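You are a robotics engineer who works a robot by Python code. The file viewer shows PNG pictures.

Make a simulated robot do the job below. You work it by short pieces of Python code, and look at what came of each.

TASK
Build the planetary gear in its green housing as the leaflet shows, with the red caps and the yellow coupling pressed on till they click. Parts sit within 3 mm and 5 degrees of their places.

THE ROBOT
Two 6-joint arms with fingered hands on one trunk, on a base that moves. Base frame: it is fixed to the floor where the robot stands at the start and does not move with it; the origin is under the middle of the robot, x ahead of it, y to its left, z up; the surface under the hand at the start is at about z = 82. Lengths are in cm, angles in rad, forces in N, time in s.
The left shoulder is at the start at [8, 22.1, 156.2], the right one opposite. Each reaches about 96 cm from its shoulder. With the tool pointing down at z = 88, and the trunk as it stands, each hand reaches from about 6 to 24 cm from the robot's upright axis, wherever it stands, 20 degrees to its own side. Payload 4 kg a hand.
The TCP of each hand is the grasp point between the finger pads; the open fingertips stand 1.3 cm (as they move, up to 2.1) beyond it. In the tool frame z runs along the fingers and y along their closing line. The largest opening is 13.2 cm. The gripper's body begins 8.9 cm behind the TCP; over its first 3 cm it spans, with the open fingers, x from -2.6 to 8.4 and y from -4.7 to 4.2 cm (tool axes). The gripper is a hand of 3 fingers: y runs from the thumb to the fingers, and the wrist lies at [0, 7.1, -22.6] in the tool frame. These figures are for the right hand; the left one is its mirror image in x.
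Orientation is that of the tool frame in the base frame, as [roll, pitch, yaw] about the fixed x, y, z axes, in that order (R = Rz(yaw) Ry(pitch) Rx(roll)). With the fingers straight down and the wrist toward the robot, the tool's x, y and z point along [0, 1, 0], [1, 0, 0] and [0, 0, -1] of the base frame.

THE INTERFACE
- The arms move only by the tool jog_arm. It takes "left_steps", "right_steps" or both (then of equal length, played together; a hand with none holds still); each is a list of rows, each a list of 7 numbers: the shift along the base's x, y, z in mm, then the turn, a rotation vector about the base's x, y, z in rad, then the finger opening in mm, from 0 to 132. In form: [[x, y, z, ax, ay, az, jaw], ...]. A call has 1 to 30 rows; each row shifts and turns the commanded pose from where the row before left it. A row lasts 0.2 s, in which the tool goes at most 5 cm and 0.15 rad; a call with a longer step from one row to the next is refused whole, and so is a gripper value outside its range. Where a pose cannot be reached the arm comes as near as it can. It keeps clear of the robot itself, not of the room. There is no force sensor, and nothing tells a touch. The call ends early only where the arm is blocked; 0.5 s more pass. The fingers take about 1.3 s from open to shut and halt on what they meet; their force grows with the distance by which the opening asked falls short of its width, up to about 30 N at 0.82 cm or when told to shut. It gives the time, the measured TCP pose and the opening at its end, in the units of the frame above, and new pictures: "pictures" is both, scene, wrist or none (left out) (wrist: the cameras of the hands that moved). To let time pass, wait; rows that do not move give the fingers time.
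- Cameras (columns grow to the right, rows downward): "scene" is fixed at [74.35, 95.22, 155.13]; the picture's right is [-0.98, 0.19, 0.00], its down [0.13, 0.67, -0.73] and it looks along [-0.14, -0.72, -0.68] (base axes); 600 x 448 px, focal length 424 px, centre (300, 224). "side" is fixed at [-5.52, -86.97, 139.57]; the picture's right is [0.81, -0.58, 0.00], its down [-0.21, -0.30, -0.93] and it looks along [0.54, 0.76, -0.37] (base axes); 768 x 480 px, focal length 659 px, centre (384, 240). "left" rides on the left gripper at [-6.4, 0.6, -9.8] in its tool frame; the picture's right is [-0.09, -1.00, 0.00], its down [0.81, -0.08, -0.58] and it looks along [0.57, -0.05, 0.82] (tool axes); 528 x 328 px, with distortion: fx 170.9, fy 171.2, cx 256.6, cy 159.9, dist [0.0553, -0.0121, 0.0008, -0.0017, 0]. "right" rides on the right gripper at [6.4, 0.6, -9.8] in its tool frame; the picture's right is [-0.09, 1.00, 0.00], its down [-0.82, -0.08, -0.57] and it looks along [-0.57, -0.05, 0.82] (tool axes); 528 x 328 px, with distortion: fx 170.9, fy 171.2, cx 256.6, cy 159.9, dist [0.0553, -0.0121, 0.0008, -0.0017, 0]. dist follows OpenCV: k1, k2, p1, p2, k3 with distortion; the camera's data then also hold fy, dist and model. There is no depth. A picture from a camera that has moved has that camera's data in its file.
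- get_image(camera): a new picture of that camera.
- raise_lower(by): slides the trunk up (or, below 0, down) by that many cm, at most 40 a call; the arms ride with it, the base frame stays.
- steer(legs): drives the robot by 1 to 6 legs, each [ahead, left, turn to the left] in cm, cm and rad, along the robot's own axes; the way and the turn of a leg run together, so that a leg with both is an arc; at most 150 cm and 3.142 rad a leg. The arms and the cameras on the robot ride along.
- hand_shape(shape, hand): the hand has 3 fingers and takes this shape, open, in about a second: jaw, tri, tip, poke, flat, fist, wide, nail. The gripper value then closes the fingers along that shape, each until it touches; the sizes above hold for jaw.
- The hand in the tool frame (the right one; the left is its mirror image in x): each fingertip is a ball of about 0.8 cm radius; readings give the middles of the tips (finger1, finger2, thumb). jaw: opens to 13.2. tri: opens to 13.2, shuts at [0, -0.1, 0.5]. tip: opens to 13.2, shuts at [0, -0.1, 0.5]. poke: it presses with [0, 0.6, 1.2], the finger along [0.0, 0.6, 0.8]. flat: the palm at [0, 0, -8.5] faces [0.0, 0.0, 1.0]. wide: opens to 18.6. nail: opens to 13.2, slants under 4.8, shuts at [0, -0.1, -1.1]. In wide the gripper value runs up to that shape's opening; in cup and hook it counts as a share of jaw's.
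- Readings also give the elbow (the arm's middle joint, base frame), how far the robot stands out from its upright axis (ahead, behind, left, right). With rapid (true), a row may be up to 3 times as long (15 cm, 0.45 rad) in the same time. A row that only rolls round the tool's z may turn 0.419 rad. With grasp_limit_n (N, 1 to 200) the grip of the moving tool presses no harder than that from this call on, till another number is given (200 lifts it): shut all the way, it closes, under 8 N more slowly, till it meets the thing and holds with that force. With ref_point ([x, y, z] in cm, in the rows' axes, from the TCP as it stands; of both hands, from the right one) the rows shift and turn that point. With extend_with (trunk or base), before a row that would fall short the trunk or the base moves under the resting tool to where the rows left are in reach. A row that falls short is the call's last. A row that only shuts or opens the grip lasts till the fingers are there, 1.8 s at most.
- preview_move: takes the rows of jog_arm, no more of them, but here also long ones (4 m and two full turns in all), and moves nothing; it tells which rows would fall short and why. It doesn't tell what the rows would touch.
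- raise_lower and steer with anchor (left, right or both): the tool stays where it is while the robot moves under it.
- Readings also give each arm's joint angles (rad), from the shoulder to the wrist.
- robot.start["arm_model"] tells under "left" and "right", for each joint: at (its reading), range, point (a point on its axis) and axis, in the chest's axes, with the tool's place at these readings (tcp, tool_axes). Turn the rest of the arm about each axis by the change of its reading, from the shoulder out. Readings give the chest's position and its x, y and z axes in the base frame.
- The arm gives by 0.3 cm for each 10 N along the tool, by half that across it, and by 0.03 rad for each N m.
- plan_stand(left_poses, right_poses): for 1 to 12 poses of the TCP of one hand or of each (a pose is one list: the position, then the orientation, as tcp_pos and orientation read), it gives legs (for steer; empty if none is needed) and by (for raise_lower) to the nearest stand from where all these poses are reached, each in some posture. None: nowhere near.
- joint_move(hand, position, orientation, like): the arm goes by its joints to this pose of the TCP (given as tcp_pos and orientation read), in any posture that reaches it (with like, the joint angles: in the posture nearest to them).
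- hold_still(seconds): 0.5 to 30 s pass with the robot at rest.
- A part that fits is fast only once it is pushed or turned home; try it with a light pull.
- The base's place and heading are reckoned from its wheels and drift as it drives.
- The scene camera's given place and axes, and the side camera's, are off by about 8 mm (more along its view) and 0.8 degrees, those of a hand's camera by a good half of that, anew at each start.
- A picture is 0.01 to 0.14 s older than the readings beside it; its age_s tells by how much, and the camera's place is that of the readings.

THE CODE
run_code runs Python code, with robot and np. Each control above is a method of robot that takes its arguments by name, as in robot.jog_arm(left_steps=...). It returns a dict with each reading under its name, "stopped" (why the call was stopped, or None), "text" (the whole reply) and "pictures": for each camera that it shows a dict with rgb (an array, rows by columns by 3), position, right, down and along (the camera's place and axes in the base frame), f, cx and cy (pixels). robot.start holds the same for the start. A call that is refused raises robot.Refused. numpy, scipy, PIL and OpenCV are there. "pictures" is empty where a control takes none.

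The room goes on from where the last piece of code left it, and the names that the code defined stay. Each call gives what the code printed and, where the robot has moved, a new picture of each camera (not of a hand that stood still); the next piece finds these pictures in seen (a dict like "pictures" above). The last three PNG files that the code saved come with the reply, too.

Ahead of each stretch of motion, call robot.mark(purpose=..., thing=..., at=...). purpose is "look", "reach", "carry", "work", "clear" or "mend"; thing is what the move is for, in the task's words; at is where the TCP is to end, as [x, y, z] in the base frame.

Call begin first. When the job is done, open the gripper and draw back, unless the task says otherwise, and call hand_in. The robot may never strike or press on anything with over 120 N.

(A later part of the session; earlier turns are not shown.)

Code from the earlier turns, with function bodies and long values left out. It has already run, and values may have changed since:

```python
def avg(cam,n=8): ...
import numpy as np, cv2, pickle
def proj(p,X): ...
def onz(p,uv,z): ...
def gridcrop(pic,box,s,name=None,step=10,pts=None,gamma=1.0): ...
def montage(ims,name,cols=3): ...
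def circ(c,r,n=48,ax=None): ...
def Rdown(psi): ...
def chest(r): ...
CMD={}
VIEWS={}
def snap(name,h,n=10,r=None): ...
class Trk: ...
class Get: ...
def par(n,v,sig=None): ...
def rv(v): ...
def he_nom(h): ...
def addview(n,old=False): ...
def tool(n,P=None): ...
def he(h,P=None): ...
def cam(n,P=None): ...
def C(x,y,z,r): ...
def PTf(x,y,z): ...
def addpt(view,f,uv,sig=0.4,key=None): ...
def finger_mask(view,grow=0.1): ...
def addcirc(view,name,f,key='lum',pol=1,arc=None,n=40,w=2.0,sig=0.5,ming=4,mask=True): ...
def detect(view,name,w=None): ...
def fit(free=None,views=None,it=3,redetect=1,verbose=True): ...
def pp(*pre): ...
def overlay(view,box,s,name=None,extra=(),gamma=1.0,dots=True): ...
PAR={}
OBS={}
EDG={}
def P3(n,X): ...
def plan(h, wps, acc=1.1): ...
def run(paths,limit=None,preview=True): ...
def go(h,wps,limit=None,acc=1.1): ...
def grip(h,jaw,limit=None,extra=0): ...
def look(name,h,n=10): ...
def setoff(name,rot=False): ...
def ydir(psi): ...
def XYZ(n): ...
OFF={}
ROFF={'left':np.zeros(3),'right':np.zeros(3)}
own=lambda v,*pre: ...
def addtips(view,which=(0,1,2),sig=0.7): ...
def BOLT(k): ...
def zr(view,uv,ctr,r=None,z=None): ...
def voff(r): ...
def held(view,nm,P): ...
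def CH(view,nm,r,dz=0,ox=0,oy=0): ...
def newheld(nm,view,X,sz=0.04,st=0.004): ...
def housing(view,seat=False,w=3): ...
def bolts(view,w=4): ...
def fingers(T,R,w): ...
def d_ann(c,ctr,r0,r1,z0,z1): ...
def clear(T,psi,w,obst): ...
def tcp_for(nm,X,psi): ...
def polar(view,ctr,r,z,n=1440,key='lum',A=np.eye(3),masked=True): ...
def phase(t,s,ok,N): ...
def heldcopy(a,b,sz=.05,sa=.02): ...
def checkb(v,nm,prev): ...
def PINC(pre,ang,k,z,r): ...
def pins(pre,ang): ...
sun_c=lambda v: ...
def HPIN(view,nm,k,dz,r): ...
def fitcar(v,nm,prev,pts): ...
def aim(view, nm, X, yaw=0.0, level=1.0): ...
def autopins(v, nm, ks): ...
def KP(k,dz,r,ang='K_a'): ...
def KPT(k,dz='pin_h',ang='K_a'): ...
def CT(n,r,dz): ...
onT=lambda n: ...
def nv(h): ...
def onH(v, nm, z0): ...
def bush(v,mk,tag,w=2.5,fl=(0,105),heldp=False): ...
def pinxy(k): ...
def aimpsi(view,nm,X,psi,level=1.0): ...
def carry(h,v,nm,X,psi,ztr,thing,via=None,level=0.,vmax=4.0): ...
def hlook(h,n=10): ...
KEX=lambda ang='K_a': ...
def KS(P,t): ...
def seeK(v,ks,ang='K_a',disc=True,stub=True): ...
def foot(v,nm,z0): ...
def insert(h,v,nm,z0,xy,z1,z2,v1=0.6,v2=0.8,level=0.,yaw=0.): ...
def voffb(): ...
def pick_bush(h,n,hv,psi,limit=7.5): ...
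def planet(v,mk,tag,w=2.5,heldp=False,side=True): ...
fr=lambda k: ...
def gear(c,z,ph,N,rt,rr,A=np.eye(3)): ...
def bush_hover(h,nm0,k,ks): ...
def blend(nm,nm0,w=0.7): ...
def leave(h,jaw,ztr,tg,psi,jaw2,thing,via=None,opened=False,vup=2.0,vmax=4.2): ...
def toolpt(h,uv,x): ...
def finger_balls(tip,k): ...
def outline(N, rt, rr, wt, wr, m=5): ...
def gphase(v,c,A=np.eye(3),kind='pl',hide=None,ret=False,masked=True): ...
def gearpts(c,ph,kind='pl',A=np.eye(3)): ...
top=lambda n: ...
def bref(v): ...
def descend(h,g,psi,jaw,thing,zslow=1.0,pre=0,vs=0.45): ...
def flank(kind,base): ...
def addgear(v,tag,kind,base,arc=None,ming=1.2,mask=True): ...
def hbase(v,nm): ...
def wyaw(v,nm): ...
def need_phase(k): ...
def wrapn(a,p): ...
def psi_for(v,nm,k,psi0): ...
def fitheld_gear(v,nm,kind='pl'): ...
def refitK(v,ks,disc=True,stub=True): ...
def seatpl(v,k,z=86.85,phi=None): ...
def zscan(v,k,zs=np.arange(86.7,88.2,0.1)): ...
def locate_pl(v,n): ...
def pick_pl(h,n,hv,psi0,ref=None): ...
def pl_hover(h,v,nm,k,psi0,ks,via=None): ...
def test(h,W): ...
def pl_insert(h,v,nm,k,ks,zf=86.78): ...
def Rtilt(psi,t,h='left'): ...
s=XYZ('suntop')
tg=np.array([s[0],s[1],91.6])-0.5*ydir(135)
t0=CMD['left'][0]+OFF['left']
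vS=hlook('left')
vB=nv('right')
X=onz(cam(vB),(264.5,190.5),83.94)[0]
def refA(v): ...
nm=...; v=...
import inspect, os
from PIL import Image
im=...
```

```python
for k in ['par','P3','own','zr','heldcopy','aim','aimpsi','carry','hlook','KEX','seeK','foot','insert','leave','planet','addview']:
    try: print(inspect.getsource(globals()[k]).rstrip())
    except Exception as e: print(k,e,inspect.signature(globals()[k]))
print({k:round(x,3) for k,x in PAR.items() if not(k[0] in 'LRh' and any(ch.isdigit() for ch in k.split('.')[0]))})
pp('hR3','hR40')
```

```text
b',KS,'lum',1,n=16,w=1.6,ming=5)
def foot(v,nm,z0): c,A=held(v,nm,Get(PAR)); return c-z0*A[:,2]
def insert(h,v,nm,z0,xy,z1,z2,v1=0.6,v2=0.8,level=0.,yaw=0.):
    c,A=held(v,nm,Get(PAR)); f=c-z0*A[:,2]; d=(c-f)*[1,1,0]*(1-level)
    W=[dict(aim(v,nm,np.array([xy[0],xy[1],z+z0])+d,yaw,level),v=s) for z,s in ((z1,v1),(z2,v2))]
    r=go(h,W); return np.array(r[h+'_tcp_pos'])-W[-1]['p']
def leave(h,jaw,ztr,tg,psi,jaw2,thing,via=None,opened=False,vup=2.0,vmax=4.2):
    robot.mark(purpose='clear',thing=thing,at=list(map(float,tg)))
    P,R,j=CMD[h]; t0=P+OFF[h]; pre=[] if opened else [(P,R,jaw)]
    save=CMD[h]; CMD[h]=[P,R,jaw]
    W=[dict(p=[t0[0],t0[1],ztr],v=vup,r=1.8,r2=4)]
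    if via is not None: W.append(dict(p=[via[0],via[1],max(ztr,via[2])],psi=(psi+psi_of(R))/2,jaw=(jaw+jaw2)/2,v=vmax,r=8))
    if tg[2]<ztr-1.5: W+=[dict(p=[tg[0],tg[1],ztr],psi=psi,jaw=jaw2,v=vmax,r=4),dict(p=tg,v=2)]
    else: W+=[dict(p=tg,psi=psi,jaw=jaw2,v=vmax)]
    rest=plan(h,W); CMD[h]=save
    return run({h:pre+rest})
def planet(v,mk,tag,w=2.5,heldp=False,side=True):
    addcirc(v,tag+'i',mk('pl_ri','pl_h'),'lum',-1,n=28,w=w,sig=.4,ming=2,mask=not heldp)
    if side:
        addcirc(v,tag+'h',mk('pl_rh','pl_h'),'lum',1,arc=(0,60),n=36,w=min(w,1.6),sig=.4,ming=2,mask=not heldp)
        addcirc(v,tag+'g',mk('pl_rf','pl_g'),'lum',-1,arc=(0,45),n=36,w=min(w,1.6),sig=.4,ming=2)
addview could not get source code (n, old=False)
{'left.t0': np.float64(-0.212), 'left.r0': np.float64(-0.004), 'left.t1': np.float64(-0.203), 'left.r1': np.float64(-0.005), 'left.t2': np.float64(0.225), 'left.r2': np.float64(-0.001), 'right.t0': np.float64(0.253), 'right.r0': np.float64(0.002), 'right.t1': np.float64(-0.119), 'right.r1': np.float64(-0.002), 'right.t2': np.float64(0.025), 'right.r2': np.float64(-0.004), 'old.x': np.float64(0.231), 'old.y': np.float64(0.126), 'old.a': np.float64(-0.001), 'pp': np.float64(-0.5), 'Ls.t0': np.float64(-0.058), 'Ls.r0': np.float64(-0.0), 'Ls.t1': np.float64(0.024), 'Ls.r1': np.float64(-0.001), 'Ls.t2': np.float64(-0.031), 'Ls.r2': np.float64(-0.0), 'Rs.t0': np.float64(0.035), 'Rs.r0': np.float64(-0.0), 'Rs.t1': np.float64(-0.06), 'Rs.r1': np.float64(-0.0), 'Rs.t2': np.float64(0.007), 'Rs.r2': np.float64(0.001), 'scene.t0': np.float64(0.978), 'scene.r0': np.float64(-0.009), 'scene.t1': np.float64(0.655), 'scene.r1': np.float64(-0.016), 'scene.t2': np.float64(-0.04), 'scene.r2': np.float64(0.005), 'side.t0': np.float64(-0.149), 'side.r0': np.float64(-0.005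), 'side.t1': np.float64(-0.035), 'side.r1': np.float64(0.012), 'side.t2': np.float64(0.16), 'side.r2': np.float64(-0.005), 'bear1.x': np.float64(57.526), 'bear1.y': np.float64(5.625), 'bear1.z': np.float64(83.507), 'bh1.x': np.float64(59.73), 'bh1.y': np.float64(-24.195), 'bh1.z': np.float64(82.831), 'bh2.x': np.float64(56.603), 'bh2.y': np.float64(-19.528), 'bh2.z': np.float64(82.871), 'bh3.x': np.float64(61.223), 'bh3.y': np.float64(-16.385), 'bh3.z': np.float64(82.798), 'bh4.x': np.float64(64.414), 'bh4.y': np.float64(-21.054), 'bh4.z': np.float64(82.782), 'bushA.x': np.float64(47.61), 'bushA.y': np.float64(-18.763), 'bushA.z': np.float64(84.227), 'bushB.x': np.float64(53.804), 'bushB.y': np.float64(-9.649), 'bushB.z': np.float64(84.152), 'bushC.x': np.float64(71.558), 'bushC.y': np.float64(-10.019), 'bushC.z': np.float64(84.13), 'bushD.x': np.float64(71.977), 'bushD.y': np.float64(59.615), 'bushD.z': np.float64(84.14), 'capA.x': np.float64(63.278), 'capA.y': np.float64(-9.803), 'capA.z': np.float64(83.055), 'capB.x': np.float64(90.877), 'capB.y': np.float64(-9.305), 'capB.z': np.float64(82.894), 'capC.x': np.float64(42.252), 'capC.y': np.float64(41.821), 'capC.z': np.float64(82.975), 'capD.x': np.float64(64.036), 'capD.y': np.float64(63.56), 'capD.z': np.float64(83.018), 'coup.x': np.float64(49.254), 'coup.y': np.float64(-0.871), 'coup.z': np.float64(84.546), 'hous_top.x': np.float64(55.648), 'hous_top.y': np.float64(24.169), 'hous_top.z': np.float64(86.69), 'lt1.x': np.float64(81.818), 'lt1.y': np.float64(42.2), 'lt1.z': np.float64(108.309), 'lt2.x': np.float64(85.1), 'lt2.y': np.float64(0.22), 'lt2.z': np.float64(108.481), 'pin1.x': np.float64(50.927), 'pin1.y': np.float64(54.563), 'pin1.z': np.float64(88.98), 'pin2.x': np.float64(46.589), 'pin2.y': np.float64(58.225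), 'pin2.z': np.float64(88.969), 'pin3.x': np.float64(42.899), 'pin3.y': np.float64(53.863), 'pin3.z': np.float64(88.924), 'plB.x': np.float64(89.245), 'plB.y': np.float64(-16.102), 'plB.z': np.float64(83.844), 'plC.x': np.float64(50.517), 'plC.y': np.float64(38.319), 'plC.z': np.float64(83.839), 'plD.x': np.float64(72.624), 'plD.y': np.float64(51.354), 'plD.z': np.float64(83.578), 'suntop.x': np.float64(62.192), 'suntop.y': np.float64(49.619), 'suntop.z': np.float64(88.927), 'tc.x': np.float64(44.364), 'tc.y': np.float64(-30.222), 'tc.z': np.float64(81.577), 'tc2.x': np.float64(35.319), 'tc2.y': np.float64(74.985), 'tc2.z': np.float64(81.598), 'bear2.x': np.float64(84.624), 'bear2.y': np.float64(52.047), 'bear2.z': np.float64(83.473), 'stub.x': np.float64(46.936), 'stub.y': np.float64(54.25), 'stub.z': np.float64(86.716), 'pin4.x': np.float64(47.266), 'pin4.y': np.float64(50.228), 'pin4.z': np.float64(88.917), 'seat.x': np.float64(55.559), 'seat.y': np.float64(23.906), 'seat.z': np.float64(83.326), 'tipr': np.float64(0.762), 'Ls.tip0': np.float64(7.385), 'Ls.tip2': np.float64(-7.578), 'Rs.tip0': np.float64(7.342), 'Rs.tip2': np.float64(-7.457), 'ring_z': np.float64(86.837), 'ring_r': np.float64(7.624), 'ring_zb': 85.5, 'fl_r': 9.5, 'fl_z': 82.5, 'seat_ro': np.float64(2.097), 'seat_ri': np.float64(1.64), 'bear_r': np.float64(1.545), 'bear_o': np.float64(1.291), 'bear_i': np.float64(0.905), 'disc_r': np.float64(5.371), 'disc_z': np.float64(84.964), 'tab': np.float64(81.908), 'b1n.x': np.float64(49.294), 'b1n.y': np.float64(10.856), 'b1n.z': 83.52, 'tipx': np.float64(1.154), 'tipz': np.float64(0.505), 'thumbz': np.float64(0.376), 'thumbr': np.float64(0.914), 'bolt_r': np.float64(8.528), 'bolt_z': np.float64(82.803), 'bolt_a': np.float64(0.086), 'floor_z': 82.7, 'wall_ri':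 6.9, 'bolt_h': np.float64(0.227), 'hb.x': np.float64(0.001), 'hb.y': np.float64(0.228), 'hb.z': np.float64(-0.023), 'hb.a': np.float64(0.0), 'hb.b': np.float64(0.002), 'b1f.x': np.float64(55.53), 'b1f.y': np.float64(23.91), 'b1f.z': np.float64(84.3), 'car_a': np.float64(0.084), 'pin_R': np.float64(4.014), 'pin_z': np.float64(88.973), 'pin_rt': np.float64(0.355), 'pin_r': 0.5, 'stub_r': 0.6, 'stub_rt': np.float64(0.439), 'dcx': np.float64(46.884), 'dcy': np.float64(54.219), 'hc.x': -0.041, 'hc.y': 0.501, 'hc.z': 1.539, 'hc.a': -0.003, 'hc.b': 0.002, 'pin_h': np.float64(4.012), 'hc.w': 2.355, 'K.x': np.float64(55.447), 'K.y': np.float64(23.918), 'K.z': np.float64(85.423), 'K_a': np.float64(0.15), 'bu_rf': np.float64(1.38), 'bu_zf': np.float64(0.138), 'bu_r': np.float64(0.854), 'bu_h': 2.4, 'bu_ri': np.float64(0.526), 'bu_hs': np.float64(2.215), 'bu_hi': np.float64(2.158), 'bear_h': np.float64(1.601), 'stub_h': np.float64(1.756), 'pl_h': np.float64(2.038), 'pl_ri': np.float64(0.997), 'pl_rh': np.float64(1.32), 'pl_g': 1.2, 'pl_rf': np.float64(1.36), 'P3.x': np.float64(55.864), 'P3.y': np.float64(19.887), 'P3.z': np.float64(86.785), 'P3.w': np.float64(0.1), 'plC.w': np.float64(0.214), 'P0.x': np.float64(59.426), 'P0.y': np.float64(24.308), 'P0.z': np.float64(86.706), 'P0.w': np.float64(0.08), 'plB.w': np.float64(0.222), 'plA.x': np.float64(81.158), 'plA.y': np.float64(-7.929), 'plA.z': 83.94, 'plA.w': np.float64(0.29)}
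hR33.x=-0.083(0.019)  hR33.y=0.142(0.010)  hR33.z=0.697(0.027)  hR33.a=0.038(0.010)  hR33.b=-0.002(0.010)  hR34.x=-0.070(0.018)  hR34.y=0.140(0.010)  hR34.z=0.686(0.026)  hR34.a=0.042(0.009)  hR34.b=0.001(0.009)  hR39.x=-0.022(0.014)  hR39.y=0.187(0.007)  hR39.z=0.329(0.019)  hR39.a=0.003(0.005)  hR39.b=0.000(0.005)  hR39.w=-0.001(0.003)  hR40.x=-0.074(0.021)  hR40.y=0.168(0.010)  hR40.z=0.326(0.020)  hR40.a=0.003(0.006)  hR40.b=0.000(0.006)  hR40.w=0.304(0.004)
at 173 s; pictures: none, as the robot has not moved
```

```python
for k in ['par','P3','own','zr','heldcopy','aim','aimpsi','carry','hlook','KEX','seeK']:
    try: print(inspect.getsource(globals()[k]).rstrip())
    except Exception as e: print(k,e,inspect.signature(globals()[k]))
gridcrop(VIEWS['R40'],(215,100,315,195),11,'a.png',gamma=0.55)
gridcrop(VIEWS['R39'],(215,100,315,195),11,'b.png',gamma=0.55)
print(VIEWS['R39']['tips'],VIEWS['R39']['w'],VIEWS['R40']['tips'])
```

```text
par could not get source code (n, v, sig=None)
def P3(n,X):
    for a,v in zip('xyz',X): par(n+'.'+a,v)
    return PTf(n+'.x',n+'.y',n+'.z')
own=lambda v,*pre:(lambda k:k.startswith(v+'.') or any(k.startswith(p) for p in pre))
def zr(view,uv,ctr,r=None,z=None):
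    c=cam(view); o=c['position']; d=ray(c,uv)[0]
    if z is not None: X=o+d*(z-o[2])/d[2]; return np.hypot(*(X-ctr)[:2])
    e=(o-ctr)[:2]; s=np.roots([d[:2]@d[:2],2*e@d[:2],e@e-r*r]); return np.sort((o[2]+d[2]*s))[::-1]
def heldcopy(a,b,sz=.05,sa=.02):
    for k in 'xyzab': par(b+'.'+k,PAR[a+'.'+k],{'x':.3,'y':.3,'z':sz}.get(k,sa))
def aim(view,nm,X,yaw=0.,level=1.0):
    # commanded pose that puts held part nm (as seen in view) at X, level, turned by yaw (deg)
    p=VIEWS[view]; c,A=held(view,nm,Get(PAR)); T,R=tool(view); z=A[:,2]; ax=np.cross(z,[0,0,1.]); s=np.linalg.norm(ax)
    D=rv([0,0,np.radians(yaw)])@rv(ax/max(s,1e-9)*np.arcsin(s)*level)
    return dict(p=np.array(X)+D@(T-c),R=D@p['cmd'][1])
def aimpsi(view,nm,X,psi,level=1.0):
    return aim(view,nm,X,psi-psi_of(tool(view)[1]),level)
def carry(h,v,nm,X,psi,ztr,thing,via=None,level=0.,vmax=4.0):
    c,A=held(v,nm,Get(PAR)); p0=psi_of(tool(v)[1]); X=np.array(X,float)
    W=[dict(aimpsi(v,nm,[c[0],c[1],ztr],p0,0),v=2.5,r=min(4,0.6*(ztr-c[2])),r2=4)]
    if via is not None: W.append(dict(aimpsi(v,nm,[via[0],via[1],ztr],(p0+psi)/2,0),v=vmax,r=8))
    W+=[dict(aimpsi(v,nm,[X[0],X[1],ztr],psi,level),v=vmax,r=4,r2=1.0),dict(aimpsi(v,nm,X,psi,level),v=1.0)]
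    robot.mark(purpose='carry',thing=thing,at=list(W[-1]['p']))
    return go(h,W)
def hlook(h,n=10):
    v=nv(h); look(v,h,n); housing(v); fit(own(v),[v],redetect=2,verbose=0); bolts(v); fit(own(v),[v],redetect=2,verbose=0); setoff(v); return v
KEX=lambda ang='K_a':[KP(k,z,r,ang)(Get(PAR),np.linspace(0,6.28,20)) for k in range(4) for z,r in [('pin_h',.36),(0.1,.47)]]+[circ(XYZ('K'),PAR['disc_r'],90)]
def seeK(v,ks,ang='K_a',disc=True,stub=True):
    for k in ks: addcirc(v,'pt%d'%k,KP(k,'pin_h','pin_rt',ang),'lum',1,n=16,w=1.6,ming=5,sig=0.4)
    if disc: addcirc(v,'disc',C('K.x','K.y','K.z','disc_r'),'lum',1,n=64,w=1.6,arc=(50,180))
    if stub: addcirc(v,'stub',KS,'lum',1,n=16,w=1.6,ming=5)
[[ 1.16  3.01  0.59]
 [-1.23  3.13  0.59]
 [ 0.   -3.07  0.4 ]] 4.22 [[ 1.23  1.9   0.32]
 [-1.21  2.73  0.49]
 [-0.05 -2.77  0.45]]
at 173 s; pictures: a.png, b.png
```

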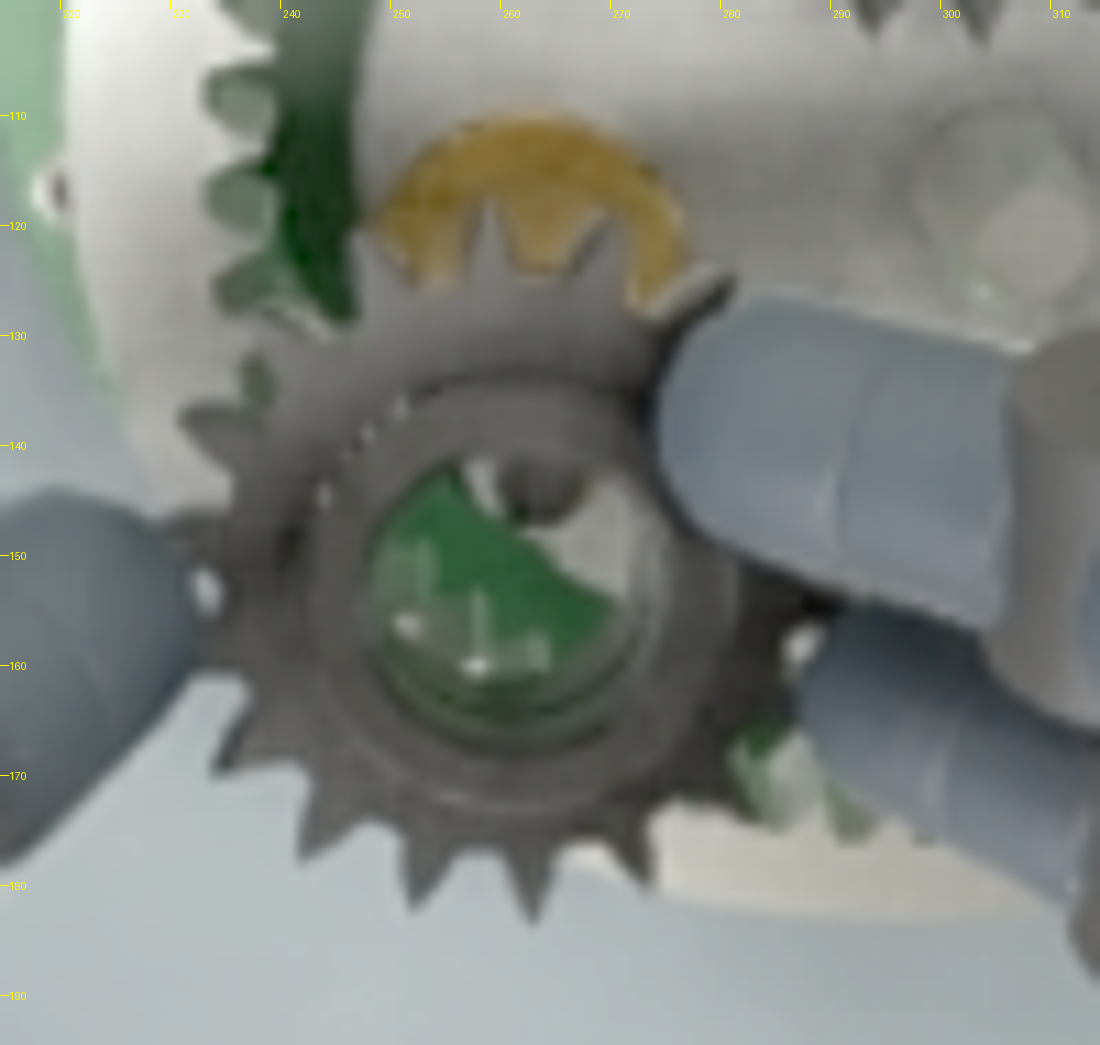

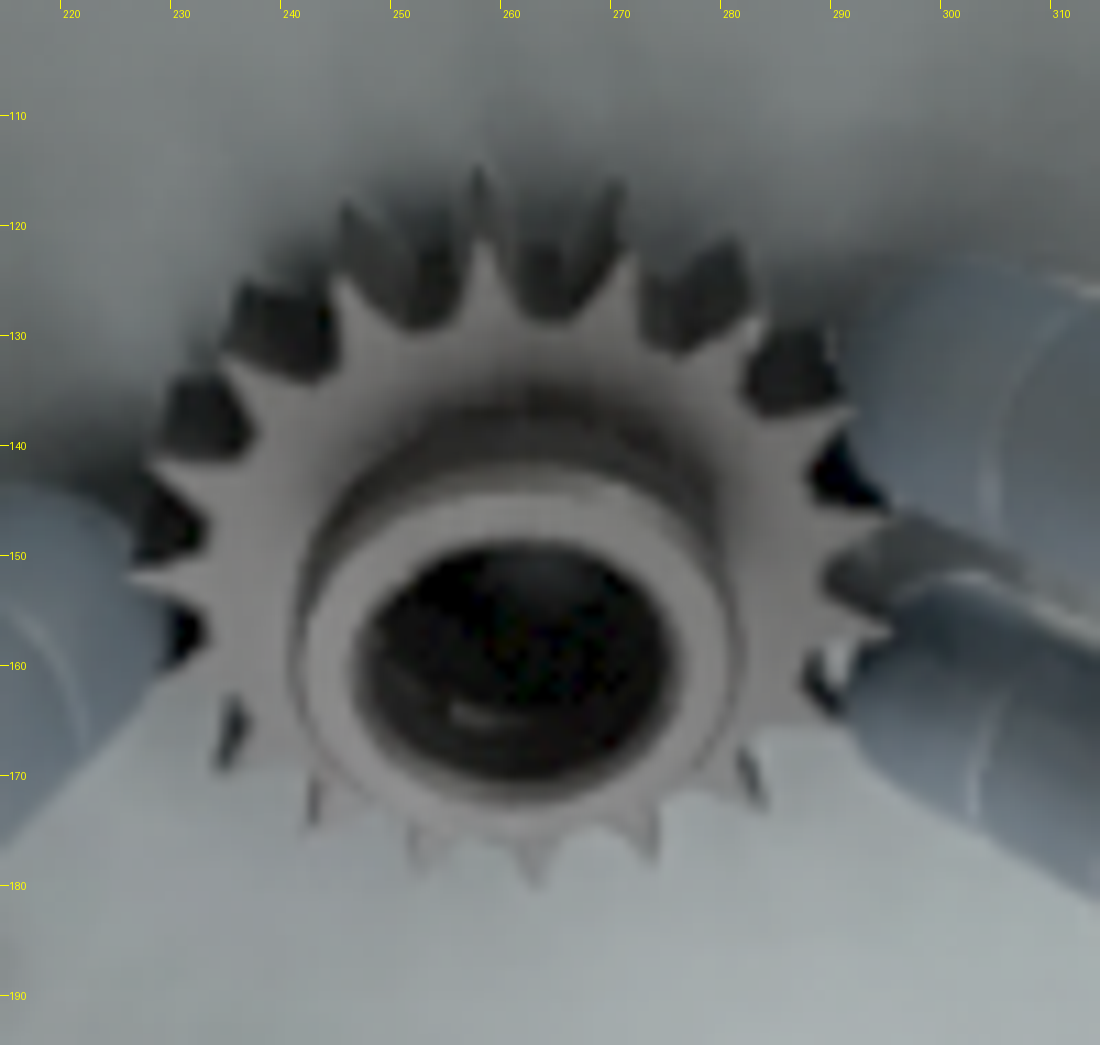

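```python
v='R40'
for k in [k for k in OBS if k[0]==v and k[1] in('hg',)]: OBS.pop(k); EDG.pop(k,None)
nm='tR40'
par(nm+'.x',-0.2,0.5); par(nm+'.y',0.0,0.5); par(nm+'.z',0.6,0.5); par(nm+'.a',0.0,0.3); par(nm+'.b',-0.5,0.3); par(nm+'.w',0.3,1)
c,A=held(v,nm,Get(PAR)); print(c,A[:,2],cam(v)['position'], (cam(v)['position']-c)/np.linalg.norm(cam(v)['position']-c))
tips=[(259,117.3),(269.8,118.5),(280.3,125),(249,120.3),(230.5,138),(233.3,169.7),(241.7,177.5),(252,182.3),(262.7,183.3),(273.5,180.5)]
def tipfn(uv):
    def f(P):
        c,A=held(v,nm,P); b=P[nm+'.w']+np.arange(18)*2*np.pi/18
        u=proj(cam(v,P),c+np.c_[2.42*np.cos(b),2.42*np.sin(b),0*b]@A.T); d=u-uv; return d[np.argmin((d**2).sum(1))]/0.5
    return f
best=[]
for w0 in np.radians([0,5,10,15]):
    for k,x in zip('xyzabw',(-0.2,0,0.6,0,-0.5,w0)): PAR[nm+'.'+k]=x
    for i,uv in enumerate(tips): OBS[(v,'tip%d'%i)]=dict(view=v,fn=tipfn(np.array(uv)),uv=np.array([uv]),c=4)
    addcirc(v,'ti',onH(v,nm,1.2)('pl_ri','pl_h'),'lum',0,n=28,w=2,sig=.5,ming=1,mask=False); OBS.pop((v,'ti')); EDG.pop((v,'ti'))
    # hand-picked points on the hub's top edges
    def cfn(uv,r):
        def f(P):
            c,A=held(v,nm,P); t=np.linspace(0,2*np.pi,720)
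            u=proj(cam(v,P),c+np.c_[r*np.cos(t),r*np.sin(t),0.838+0*t]@A.T); d=np.hypot(*(u-uv).T); k=np.argmin(d); n=u[k]-u.mean(0); n/=np.linalg.norm(n); return np.array([(u[k]-uv)@n/0.5])
        return f
    for i,(uv,r) in enumerate([((260.5,168.8),1.0),((246.7,154),1.0),((275.5,155),1.0),((261,139.3),1.0),((260,172.5),1.32),((243.4,146),1.32),((247.5,138.7),1.32),((261,134),1.32),((280,155),1.32)]):
        OBS[(v,'hub%d'%i)]=dict(view=v,fn=cfn(np.array(uv),r),uv=np.array([uv]),c=3)
    fit(own(nm),[v],it=8,verbose=0); cost=sum((o['fn'](Get(PAR))**2).sum() for k,o in OBS.items() if k[0]==v and k[1][:3] in('tip','hub')); best.append((cost,[PAR[nm+'.'+k] for k in 'xyzabw']))
cost,x=min(best); print([round(b[0],1) for b in best])
for k,y in zip('xyzabw',x): PAR[nm+'.'+k]=y
pp(nm); c,A=held(v,nm,Get(PAR)); print('c',c,'axis',A[:,2],np.degrees(np.arccos(A[2,2])),'foot',c-1.2*A[:,2],'pin',pinxy(1),'tool',tool(v)[0])
ex=[gearpts(c,np.degrees(PAR[nm+'.w']),'pl',A),circ(c+.838*A[:,2],1.0,40,A),circ(c+.838*A[:,2],1.32,40,A),circ(c-1.2*A[:,2],0.92,40,A)]+KEX()
overlay(v,(215,100,315,195),11,'a.png',ex,gamma=.55)
```

```text
[54.841 28.312 90.885] [0.477 0.008 0.879] [ 61.678  27.944 101.276] [ 0.549 -0.03   0.835]
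[np.float64(36.2), np.float64(36.2), np.float64(635.1), np.float64(36.3)]
tR40.x=-0.094(0.033)  tR40.y=0.155(0.011)  tR40.z=0.784(0.051)  tR40.a=0.046(0.023)  tR40.b=-0.411(0.017)  tR40.w=-0.023(0.007)
c [54.95  28.158 90.701] axis [ 0.398 -0.037  0.916] 23.586806351541043 foot [54.472 28.203 89.602] pin [54.848 27.888 89.435] tool [55.04  28.315 91.485]
at 173 s; pictures: a.png
```

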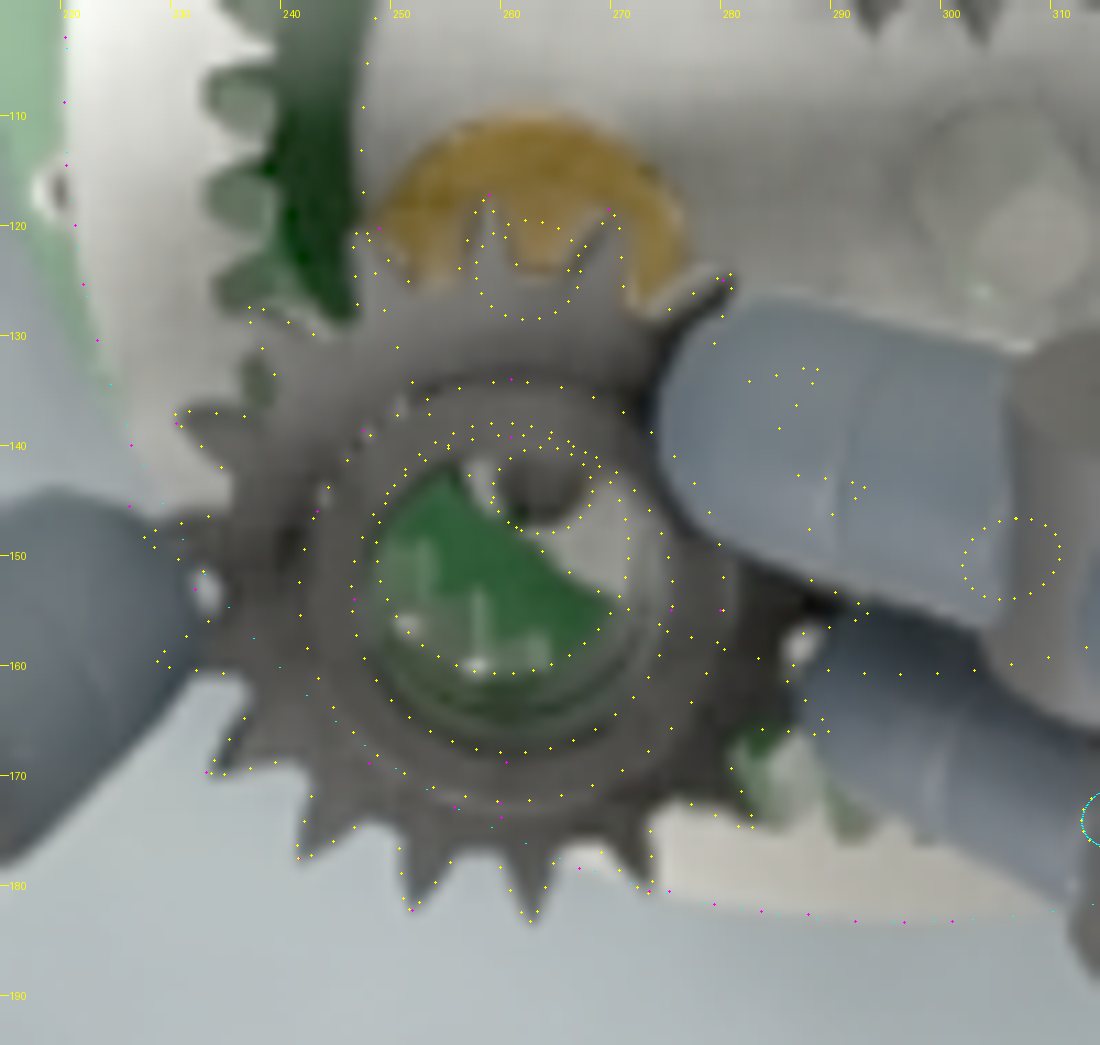

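```python
h='right'; v='R40'; nm='tR40'
def wyawL(v,nm):
    c,A=held(v,nm,Get(PAR)); z=A[:,2]; ax=np.cross(z,[0,0,1.]); s=np.linalg.norm(ax); D=rv(ax/max(s,1e-9)*np.arcsin(s))
    a=D@A@[np.cos(PAR[nm+'.w']),np.sin(PAR[nm+'.w']),0]; return np.degrees(np.arctan2(a[1],a[0]))
yaw=wrapn(need_phase(1)-wyawL(v,nm),20); print('yaw',yaw,wyawL(v,nm)%20,need_phase(1))
P=pinxy(1)
W=[dict(aim(v,nm,[P[0],P[1],89.3+1.2],yaw,1.0),v=2.2,r=0.5),dict(aim(v,nm,[P[0],P[1],88.15+1.2],yaw,1.0),v=0.6)]
print(W[0]['p'],W[1]['p'],test(h,W),len(plan(h,W)))
Rn=W[1]['R']; 
for tp in VIEWS[v]['tips']: print(W[1]['p']+Rn@tp-[P[0],P[1],88.15+1.2])
```

```text
yaw -4.352108469324978 19.5549304911379 15.20282202181292
[54.634 28.092 91.248] [54.634 28.092 90.098] every row is in reach 9
[ 0.894 -1.777  1.02 ]
[-1.337 -2.483 -0.073]
[0.128 2.937 0.205]
at 173 s; pictures: scene, side
```

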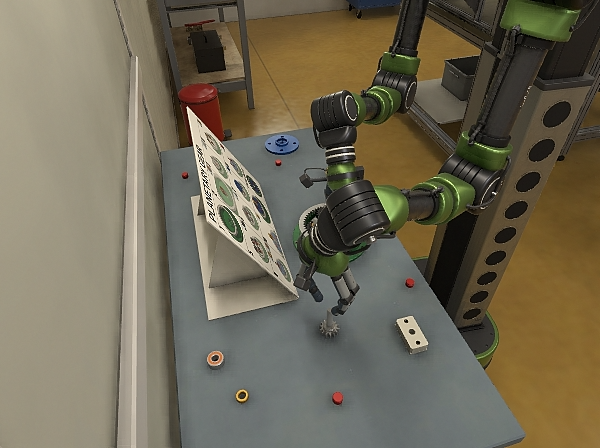

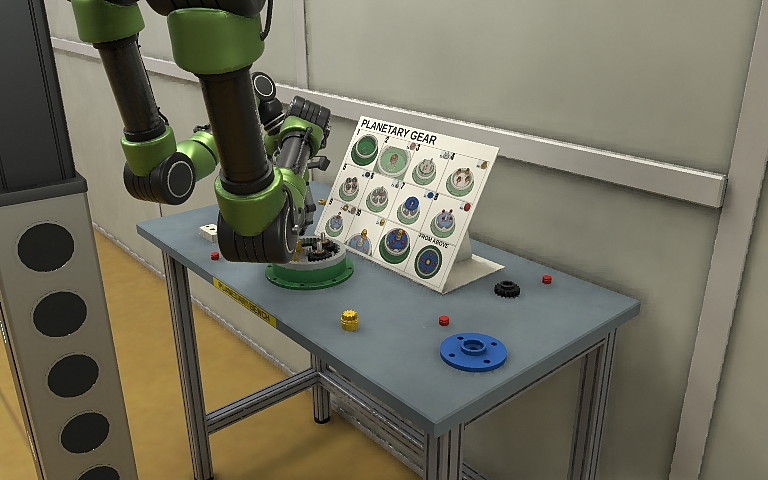

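```python
robot.mark(purpose='mend',thing='planet gear',at=list(map(float,W[1]['p'])))
go(h,W)
nm0=nm; v=hlook(h); nm='h'+v; heldcopy(nm0,nm,0.08,0.05); par(nm+'.w',PAR[nm0+'.w'])
c,A=held(v,nm,Get(PAR))
ex=[gearpts(c,np.degrees(PAR[nm+'.w']),'pl',A),circ(c+.838*A[:,2],1.0,40,A),circ(c+.838*A[:,2],1.32,40,A)]+KEX()
overlay(v,(205,85,335,205),9,'a.png',ex,gamma=.55,dots=False)
```

```text
rows 9 t 175.3 stopped None chest [16.72, 10.38, 141.02]
  right [54.5, 27.93, 90.44] vs aim [-0.13 -0.16  0.34] tilt [22.62 -4.06] psi -94.3 w 0.05 tips [[1.21, 0.53, 0.33], [-1.2, 0.77, 0.48], [0.05, -0.69, 0.29]]
R41 tool [54.541 27.983 90.403] psi -94.31 tilt [22.62 -4.05] OFF [0.258 0.171 0.474] rot off [-0.26 -0.06  0.05]
at 175 s; pictures: scene, right, side, a.png
```

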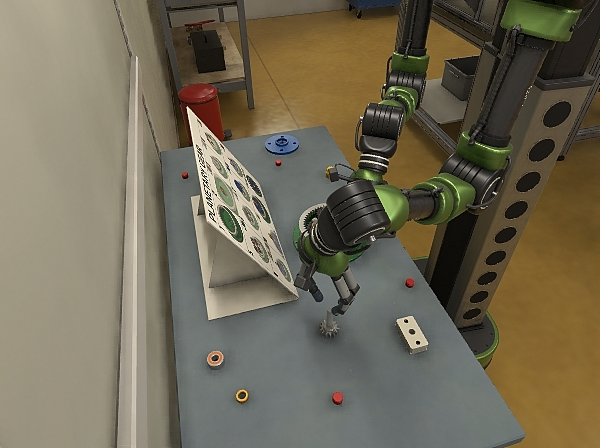

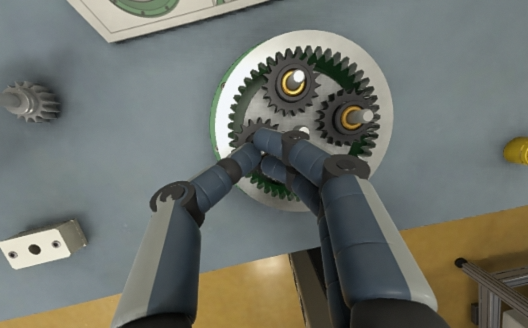

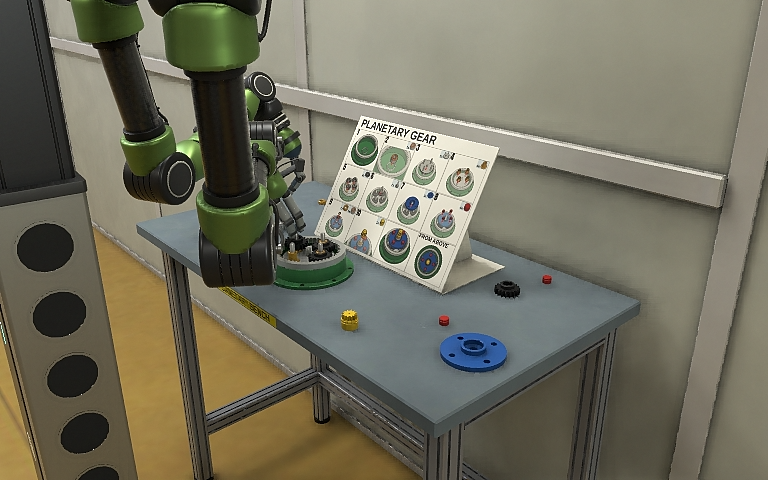

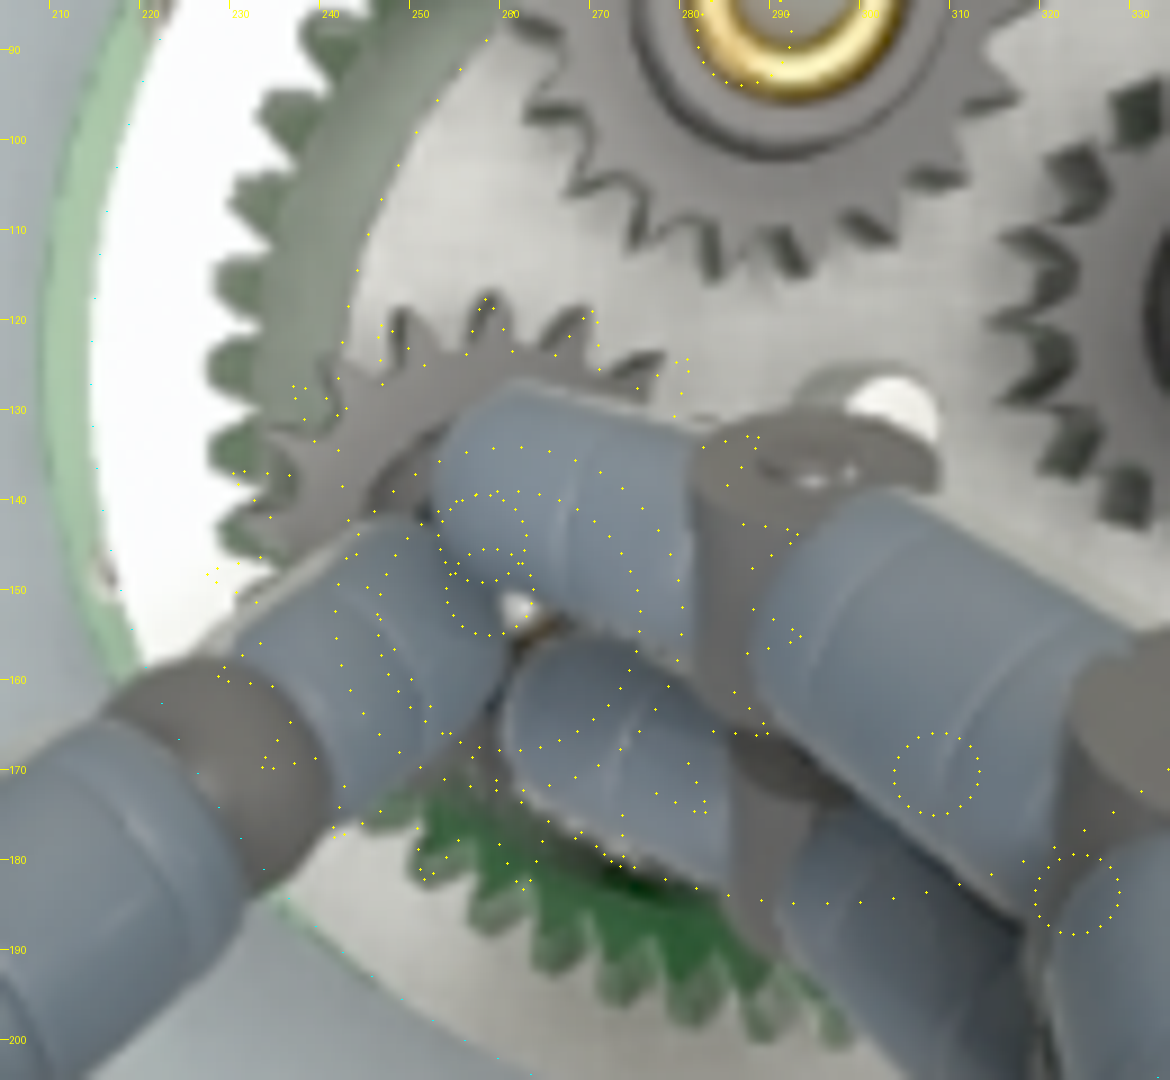

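```python
OFF['right']=np.array([0.33,0.25,0.13])
v='R41'; refitK(v,[0,3],stub=False,disc=True); OFF['right']=np.array([0.33,0.25,0.13])
B=zscan(v,1); print(B); gp=seatpl(v,1,max(B)[1],max(B)[2])
overlay(v,(205,85,335,205),9,'a.png',[gp],gamma=.7,dots=False)
```

```text
K [-0.089  0.005  2.096] 8.21 [(0, 16), (3, 15)]
R41 tool [54.536 27.991 90.403] psi -94.31 tilt [22.65 -4.09] OFF [0.252 0.179 0.474] rot off [-0.31 -0.08  0.05]
[(np.float64(0.906), np.float64(86.7), np.float64(12.0)), (np.float64(0.925), np.float64(86.8), np.float64(11.75)), (np.float64(0.925), np.float64(86.9), np.float64(11.75)), (np.float64(0.926), np.float64(87.0), np.float64(12.0)), (np.float64(0.935), np.float64(87.1), np.float64(12.0)), (np.float64(0.935), np.float64(87.2), np.float64(12.0)), (np.float64(0.933), np.float64(87.3), np.float64(11.75)), (np.float64(0.938), np.float64(87.4), np.float64(11.75)), (np.float64(0.93), np.float64(87.5), np.float64(11.5)), (np.float64(0.92), np.float64(87.6), np.float64(11.5)), (np.float64(0.906), np.float64(87.7), np.float64(11.25)), (np.float64(0.896), np.float64(87.8), np.float64(11.25)), (np.float64(0.88), np.float64(87.9), np.float64(11.0)), (np.float64(0.849), np.float64(88.0), np.float64(11.0)), (np.float64(0.836), np.float64(88.1), np.float64(10.5))]
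P1 [-0.015 -0.003 87.088] phase 13.0 (np.float64(11.75), np.float64(1.546037013593162)) need 16.4
at 175 s; pictures: a.png
```

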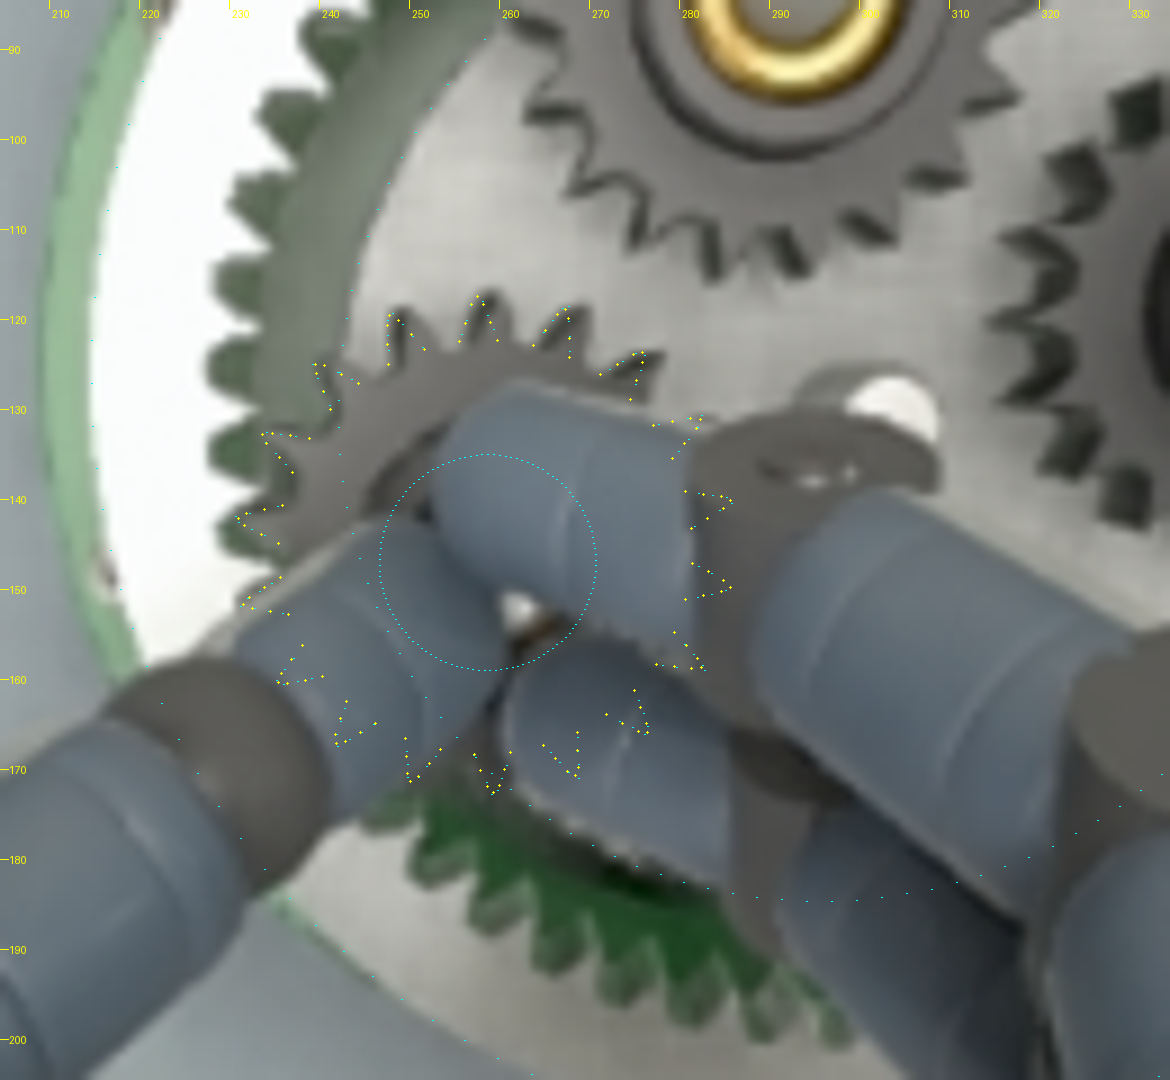

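```python
for k in sorted(set(k.split('.')[0] for k in PAR if k.endswith('.w') and k[0]=='h' and k!='hc.w')):
    vv=k[1:]; print(k,[round(PAR[k+'.'+a],3) for a in 'xyzab'],'tool z %.2f'%tool(vv)[0][2],VIEWS[vv]['tips'].tolist(),VIEWS[vv]['w'])
for vv in ['R36','R37','R38','R39','L43','L44','L45','L46']: print(vv,tool(vv)[0],VIEWS[vv]['tcp'],VIEWS[vv]['cmd'][0],VIEWS[vv]['tips'].tolist())
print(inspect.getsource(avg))
```

```text
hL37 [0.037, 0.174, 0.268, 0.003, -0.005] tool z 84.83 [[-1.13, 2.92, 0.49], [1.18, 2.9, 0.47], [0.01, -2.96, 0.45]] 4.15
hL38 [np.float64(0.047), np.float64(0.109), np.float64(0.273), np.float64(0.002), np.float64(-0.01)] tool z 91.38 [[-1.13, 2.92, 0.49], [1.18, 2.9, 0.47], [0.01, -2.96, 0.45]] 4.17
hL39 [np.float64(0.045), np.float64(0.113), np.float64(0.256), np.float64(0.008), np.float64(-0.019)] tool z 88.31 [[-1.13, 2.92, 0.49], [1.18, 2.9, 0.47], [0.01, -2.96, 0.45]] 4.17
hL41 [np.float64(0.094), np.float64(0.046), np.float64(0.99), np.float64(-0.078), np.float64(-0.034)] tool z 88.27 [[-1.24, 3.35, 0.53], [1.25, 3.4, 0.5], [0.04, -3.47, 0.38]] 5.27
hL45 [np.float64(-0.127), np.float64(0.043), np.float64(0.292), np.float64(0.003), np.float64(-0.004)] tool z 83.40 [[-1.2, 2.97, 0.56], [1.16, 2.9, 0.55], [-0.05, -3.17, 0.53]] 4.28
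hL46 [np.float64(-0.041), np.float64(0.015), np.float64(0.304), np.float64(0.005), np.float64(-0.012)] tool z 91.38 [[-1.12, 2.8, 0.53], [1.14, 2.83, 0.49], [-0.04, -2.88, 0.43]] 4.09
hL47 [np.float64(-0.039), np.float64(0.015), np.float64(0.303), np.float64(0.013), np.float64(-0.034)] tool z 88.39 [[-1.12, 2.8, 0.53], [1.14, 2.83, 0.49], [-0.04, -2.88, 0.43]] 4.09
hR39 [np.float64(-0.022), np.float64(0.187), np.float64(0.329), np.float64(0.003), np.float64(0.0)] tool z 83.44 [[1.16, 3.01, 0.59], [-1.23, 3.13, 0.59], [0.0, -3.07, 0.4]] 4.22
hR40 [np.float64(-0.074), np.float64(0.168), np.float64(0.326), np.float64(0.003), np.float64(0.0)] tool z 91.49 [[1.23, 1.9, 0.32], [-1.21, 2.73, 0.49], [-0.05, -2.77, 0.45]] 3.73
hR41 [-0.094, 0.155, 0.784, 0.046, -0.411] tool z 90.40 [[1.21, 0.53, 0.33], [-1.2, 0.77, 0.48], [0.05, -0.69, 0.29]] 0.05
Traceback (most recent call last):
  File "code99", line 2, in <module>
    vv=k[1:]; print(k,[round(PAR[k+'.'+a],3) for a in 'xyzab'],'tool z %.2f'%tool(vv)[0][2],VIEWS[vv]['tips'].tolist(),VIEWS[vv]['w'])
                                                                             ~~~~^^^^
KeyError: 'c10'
at 175 s; pictures: none, as the robot has not moved
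```

```python
h='right'
F=fingers(np.zeros(3),np.eye(3),59); print('thumb reach',min(c[1]-r for c,r in F),'finger reach',max(c[1]+r for c,r in F))
t0=CMD[h][0]+OFF[h]; psi=-93.4; tg=np.array([81.16,-7.93,87.6])
W=[dict(p=t0+[0,0,3.6],jaw=20,v=2.0,r=1.8,r2=4),dict(p=[63,-11,93],psi=psi,jaw=59,v=4.4,r=9),dict(p=[tg[0],tg[1]-0.6,92],psi=psi,v=4.2,r=4),dict(p=tg,v=2)]
print(test(h,W),len(plan(h,W)))
robot.mark(purpose='reach',thing='planet gear',at=list(map(float,tg)))
go(h,W)
v=nv(h); look(v,h); 
planet(v,onT('plA'),'plA',4,side=False)
u=proj(cam(v),top('plA'))[0].astype(int); overlay(v,(u[0]-60,max(0,u[1]-50),u[0]+60,u[1]+60),8,'a.png',[gearpts(top('plA'),16.6)],gamma=.55)
```

```text
thumb reach -6.750723996839537 finger reach 6.275550515863925
every row is in reach 22
rows 22 t 180.3 stopped None chest [17.11, 10.24, 141.12]
  right [81.24, -7.93, 87.44] vs aim [ 0.08  0.   -0.16] tilt [-0.01 -0.15] psi -93.6 w 5.86 tips [[1.22, 3.66, 0.53], [-1.25, 3.7, 0.45], [0.04, -3.82, 0.45]]
at 180 s; pictures: scene, right, side, a.png
```

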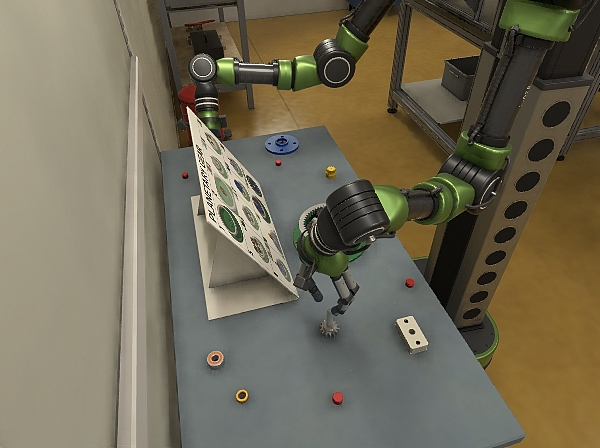

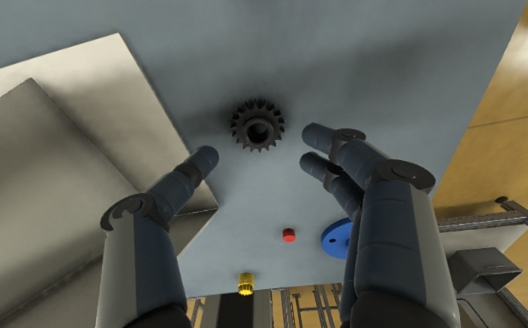

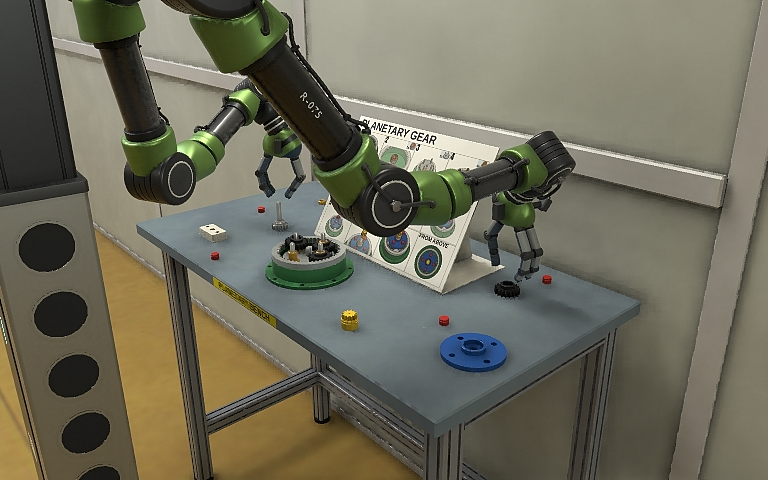

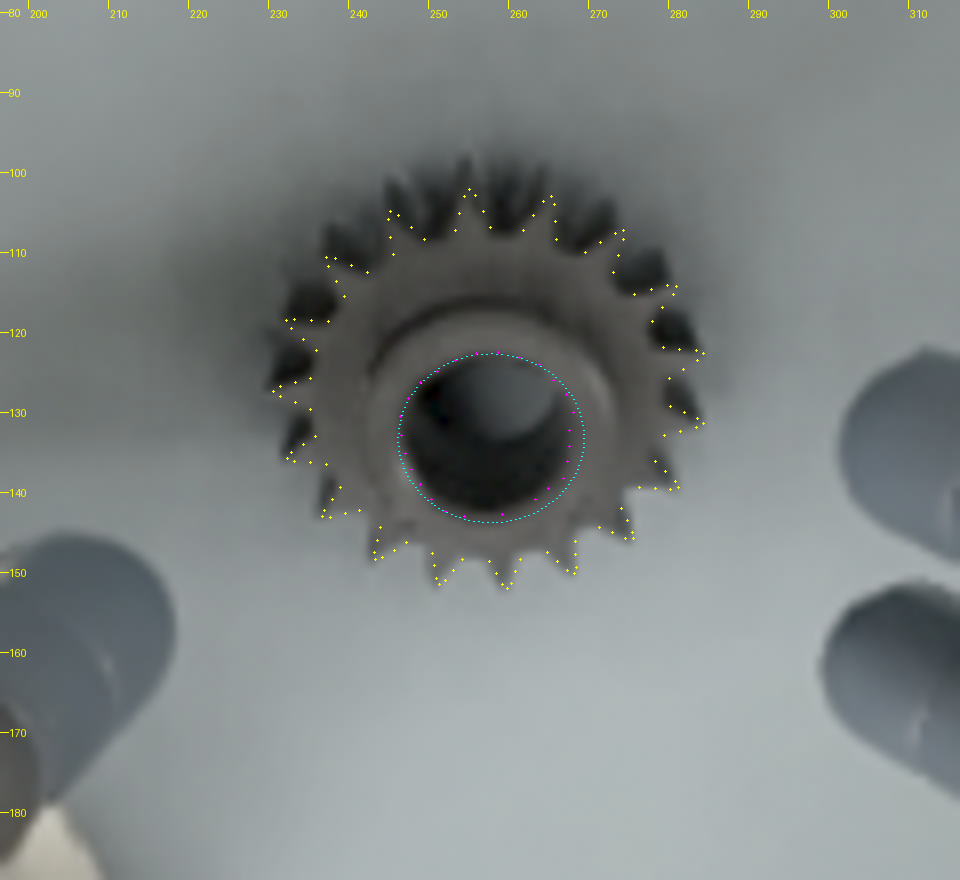

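```python
n='plA'; hv=v
OBS.pop((v,n+'i')); EDG.pop((v,n+'i'))
gb=lambda P:(np.array([P['plA.x'],P['plA.y'],P['tab']+P['pl_g']]),np.eye(3),P['plA.w'])
addgear(v,n+'g','pl',gb); fit(own(v,'plA.w'),[v],redetect=3,verbose=0); setoff(v); pp(v+'.','plA.w')
ph=np.degrees(PAR[n+'.w']); psi=-93+wrapn(ph+10+93,20); print(psi)
g=np.array([PAR[n+'.x'],PAR[n+'.y'],83.24])-0.12*ydir(psi)
descend(h,g,psi,59,'planet gear')
v=nv(h); look(v,h,6)
planet(v,onT(n),n,3,side=False); OBS[(v,n+'i')]['c']=0.6; fit(own(v),[v],redetect=2,verbose=0)
addgear(v,n+'g','pl',gb); OBS.pop((v,n+'i')); EDG.pop((v,n+'i')); fit(own(v),[v],redetect=3,verbose=0)
setoff(v); e=tool(v)[0]-g; print('miss',e,len(OBS[(v,n+'g')]['uv'])); vpre=v
overlay(v,(195,105,330,200),8,'a.png',gamma=.5,dots=False)
```

```text
R42 tool [81.167 -8.004 87.488] psi -93.56 tilt [-0.03 -0.13] OFF [0.337 0.176 0.018] rot off [-0.18  0.03  0.14]
plA.w=0.290(0.003)  R42.t0=0.019(0.027)  R42.r0=-0.000(0.001)  R42.t1=-0.051(0.012)  R42.r1=0.000(0.001)  R42.t2=0.008(0.056)  R42.r2=-0.000(0.001)
-93.4066019030009
rows 6 t 181.8 stopped None chest [17.08, 10.24, 141.12]
  right [81.15, -7.9, 83.37] vs aim [-0.01 -0.09  0.13] tilt [-0.01 -0.15] psi -93.6 w 5.84 tips [[1.22, 3.66, 0.53], [-1.25, 3.7, 0.45], [0.04, -3.82, 0.45]]
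R43 tool [81.187 -7.861 83.419] psi -93.58 tilt [-0.01 -0.09] OFF [0.359 0.124 0.198] rot off [-0.14  0.01  0.12]
miss [ 0.022 -0.052  0.179] 102
at 182 s; pictures: scene, right, side, a.png
```

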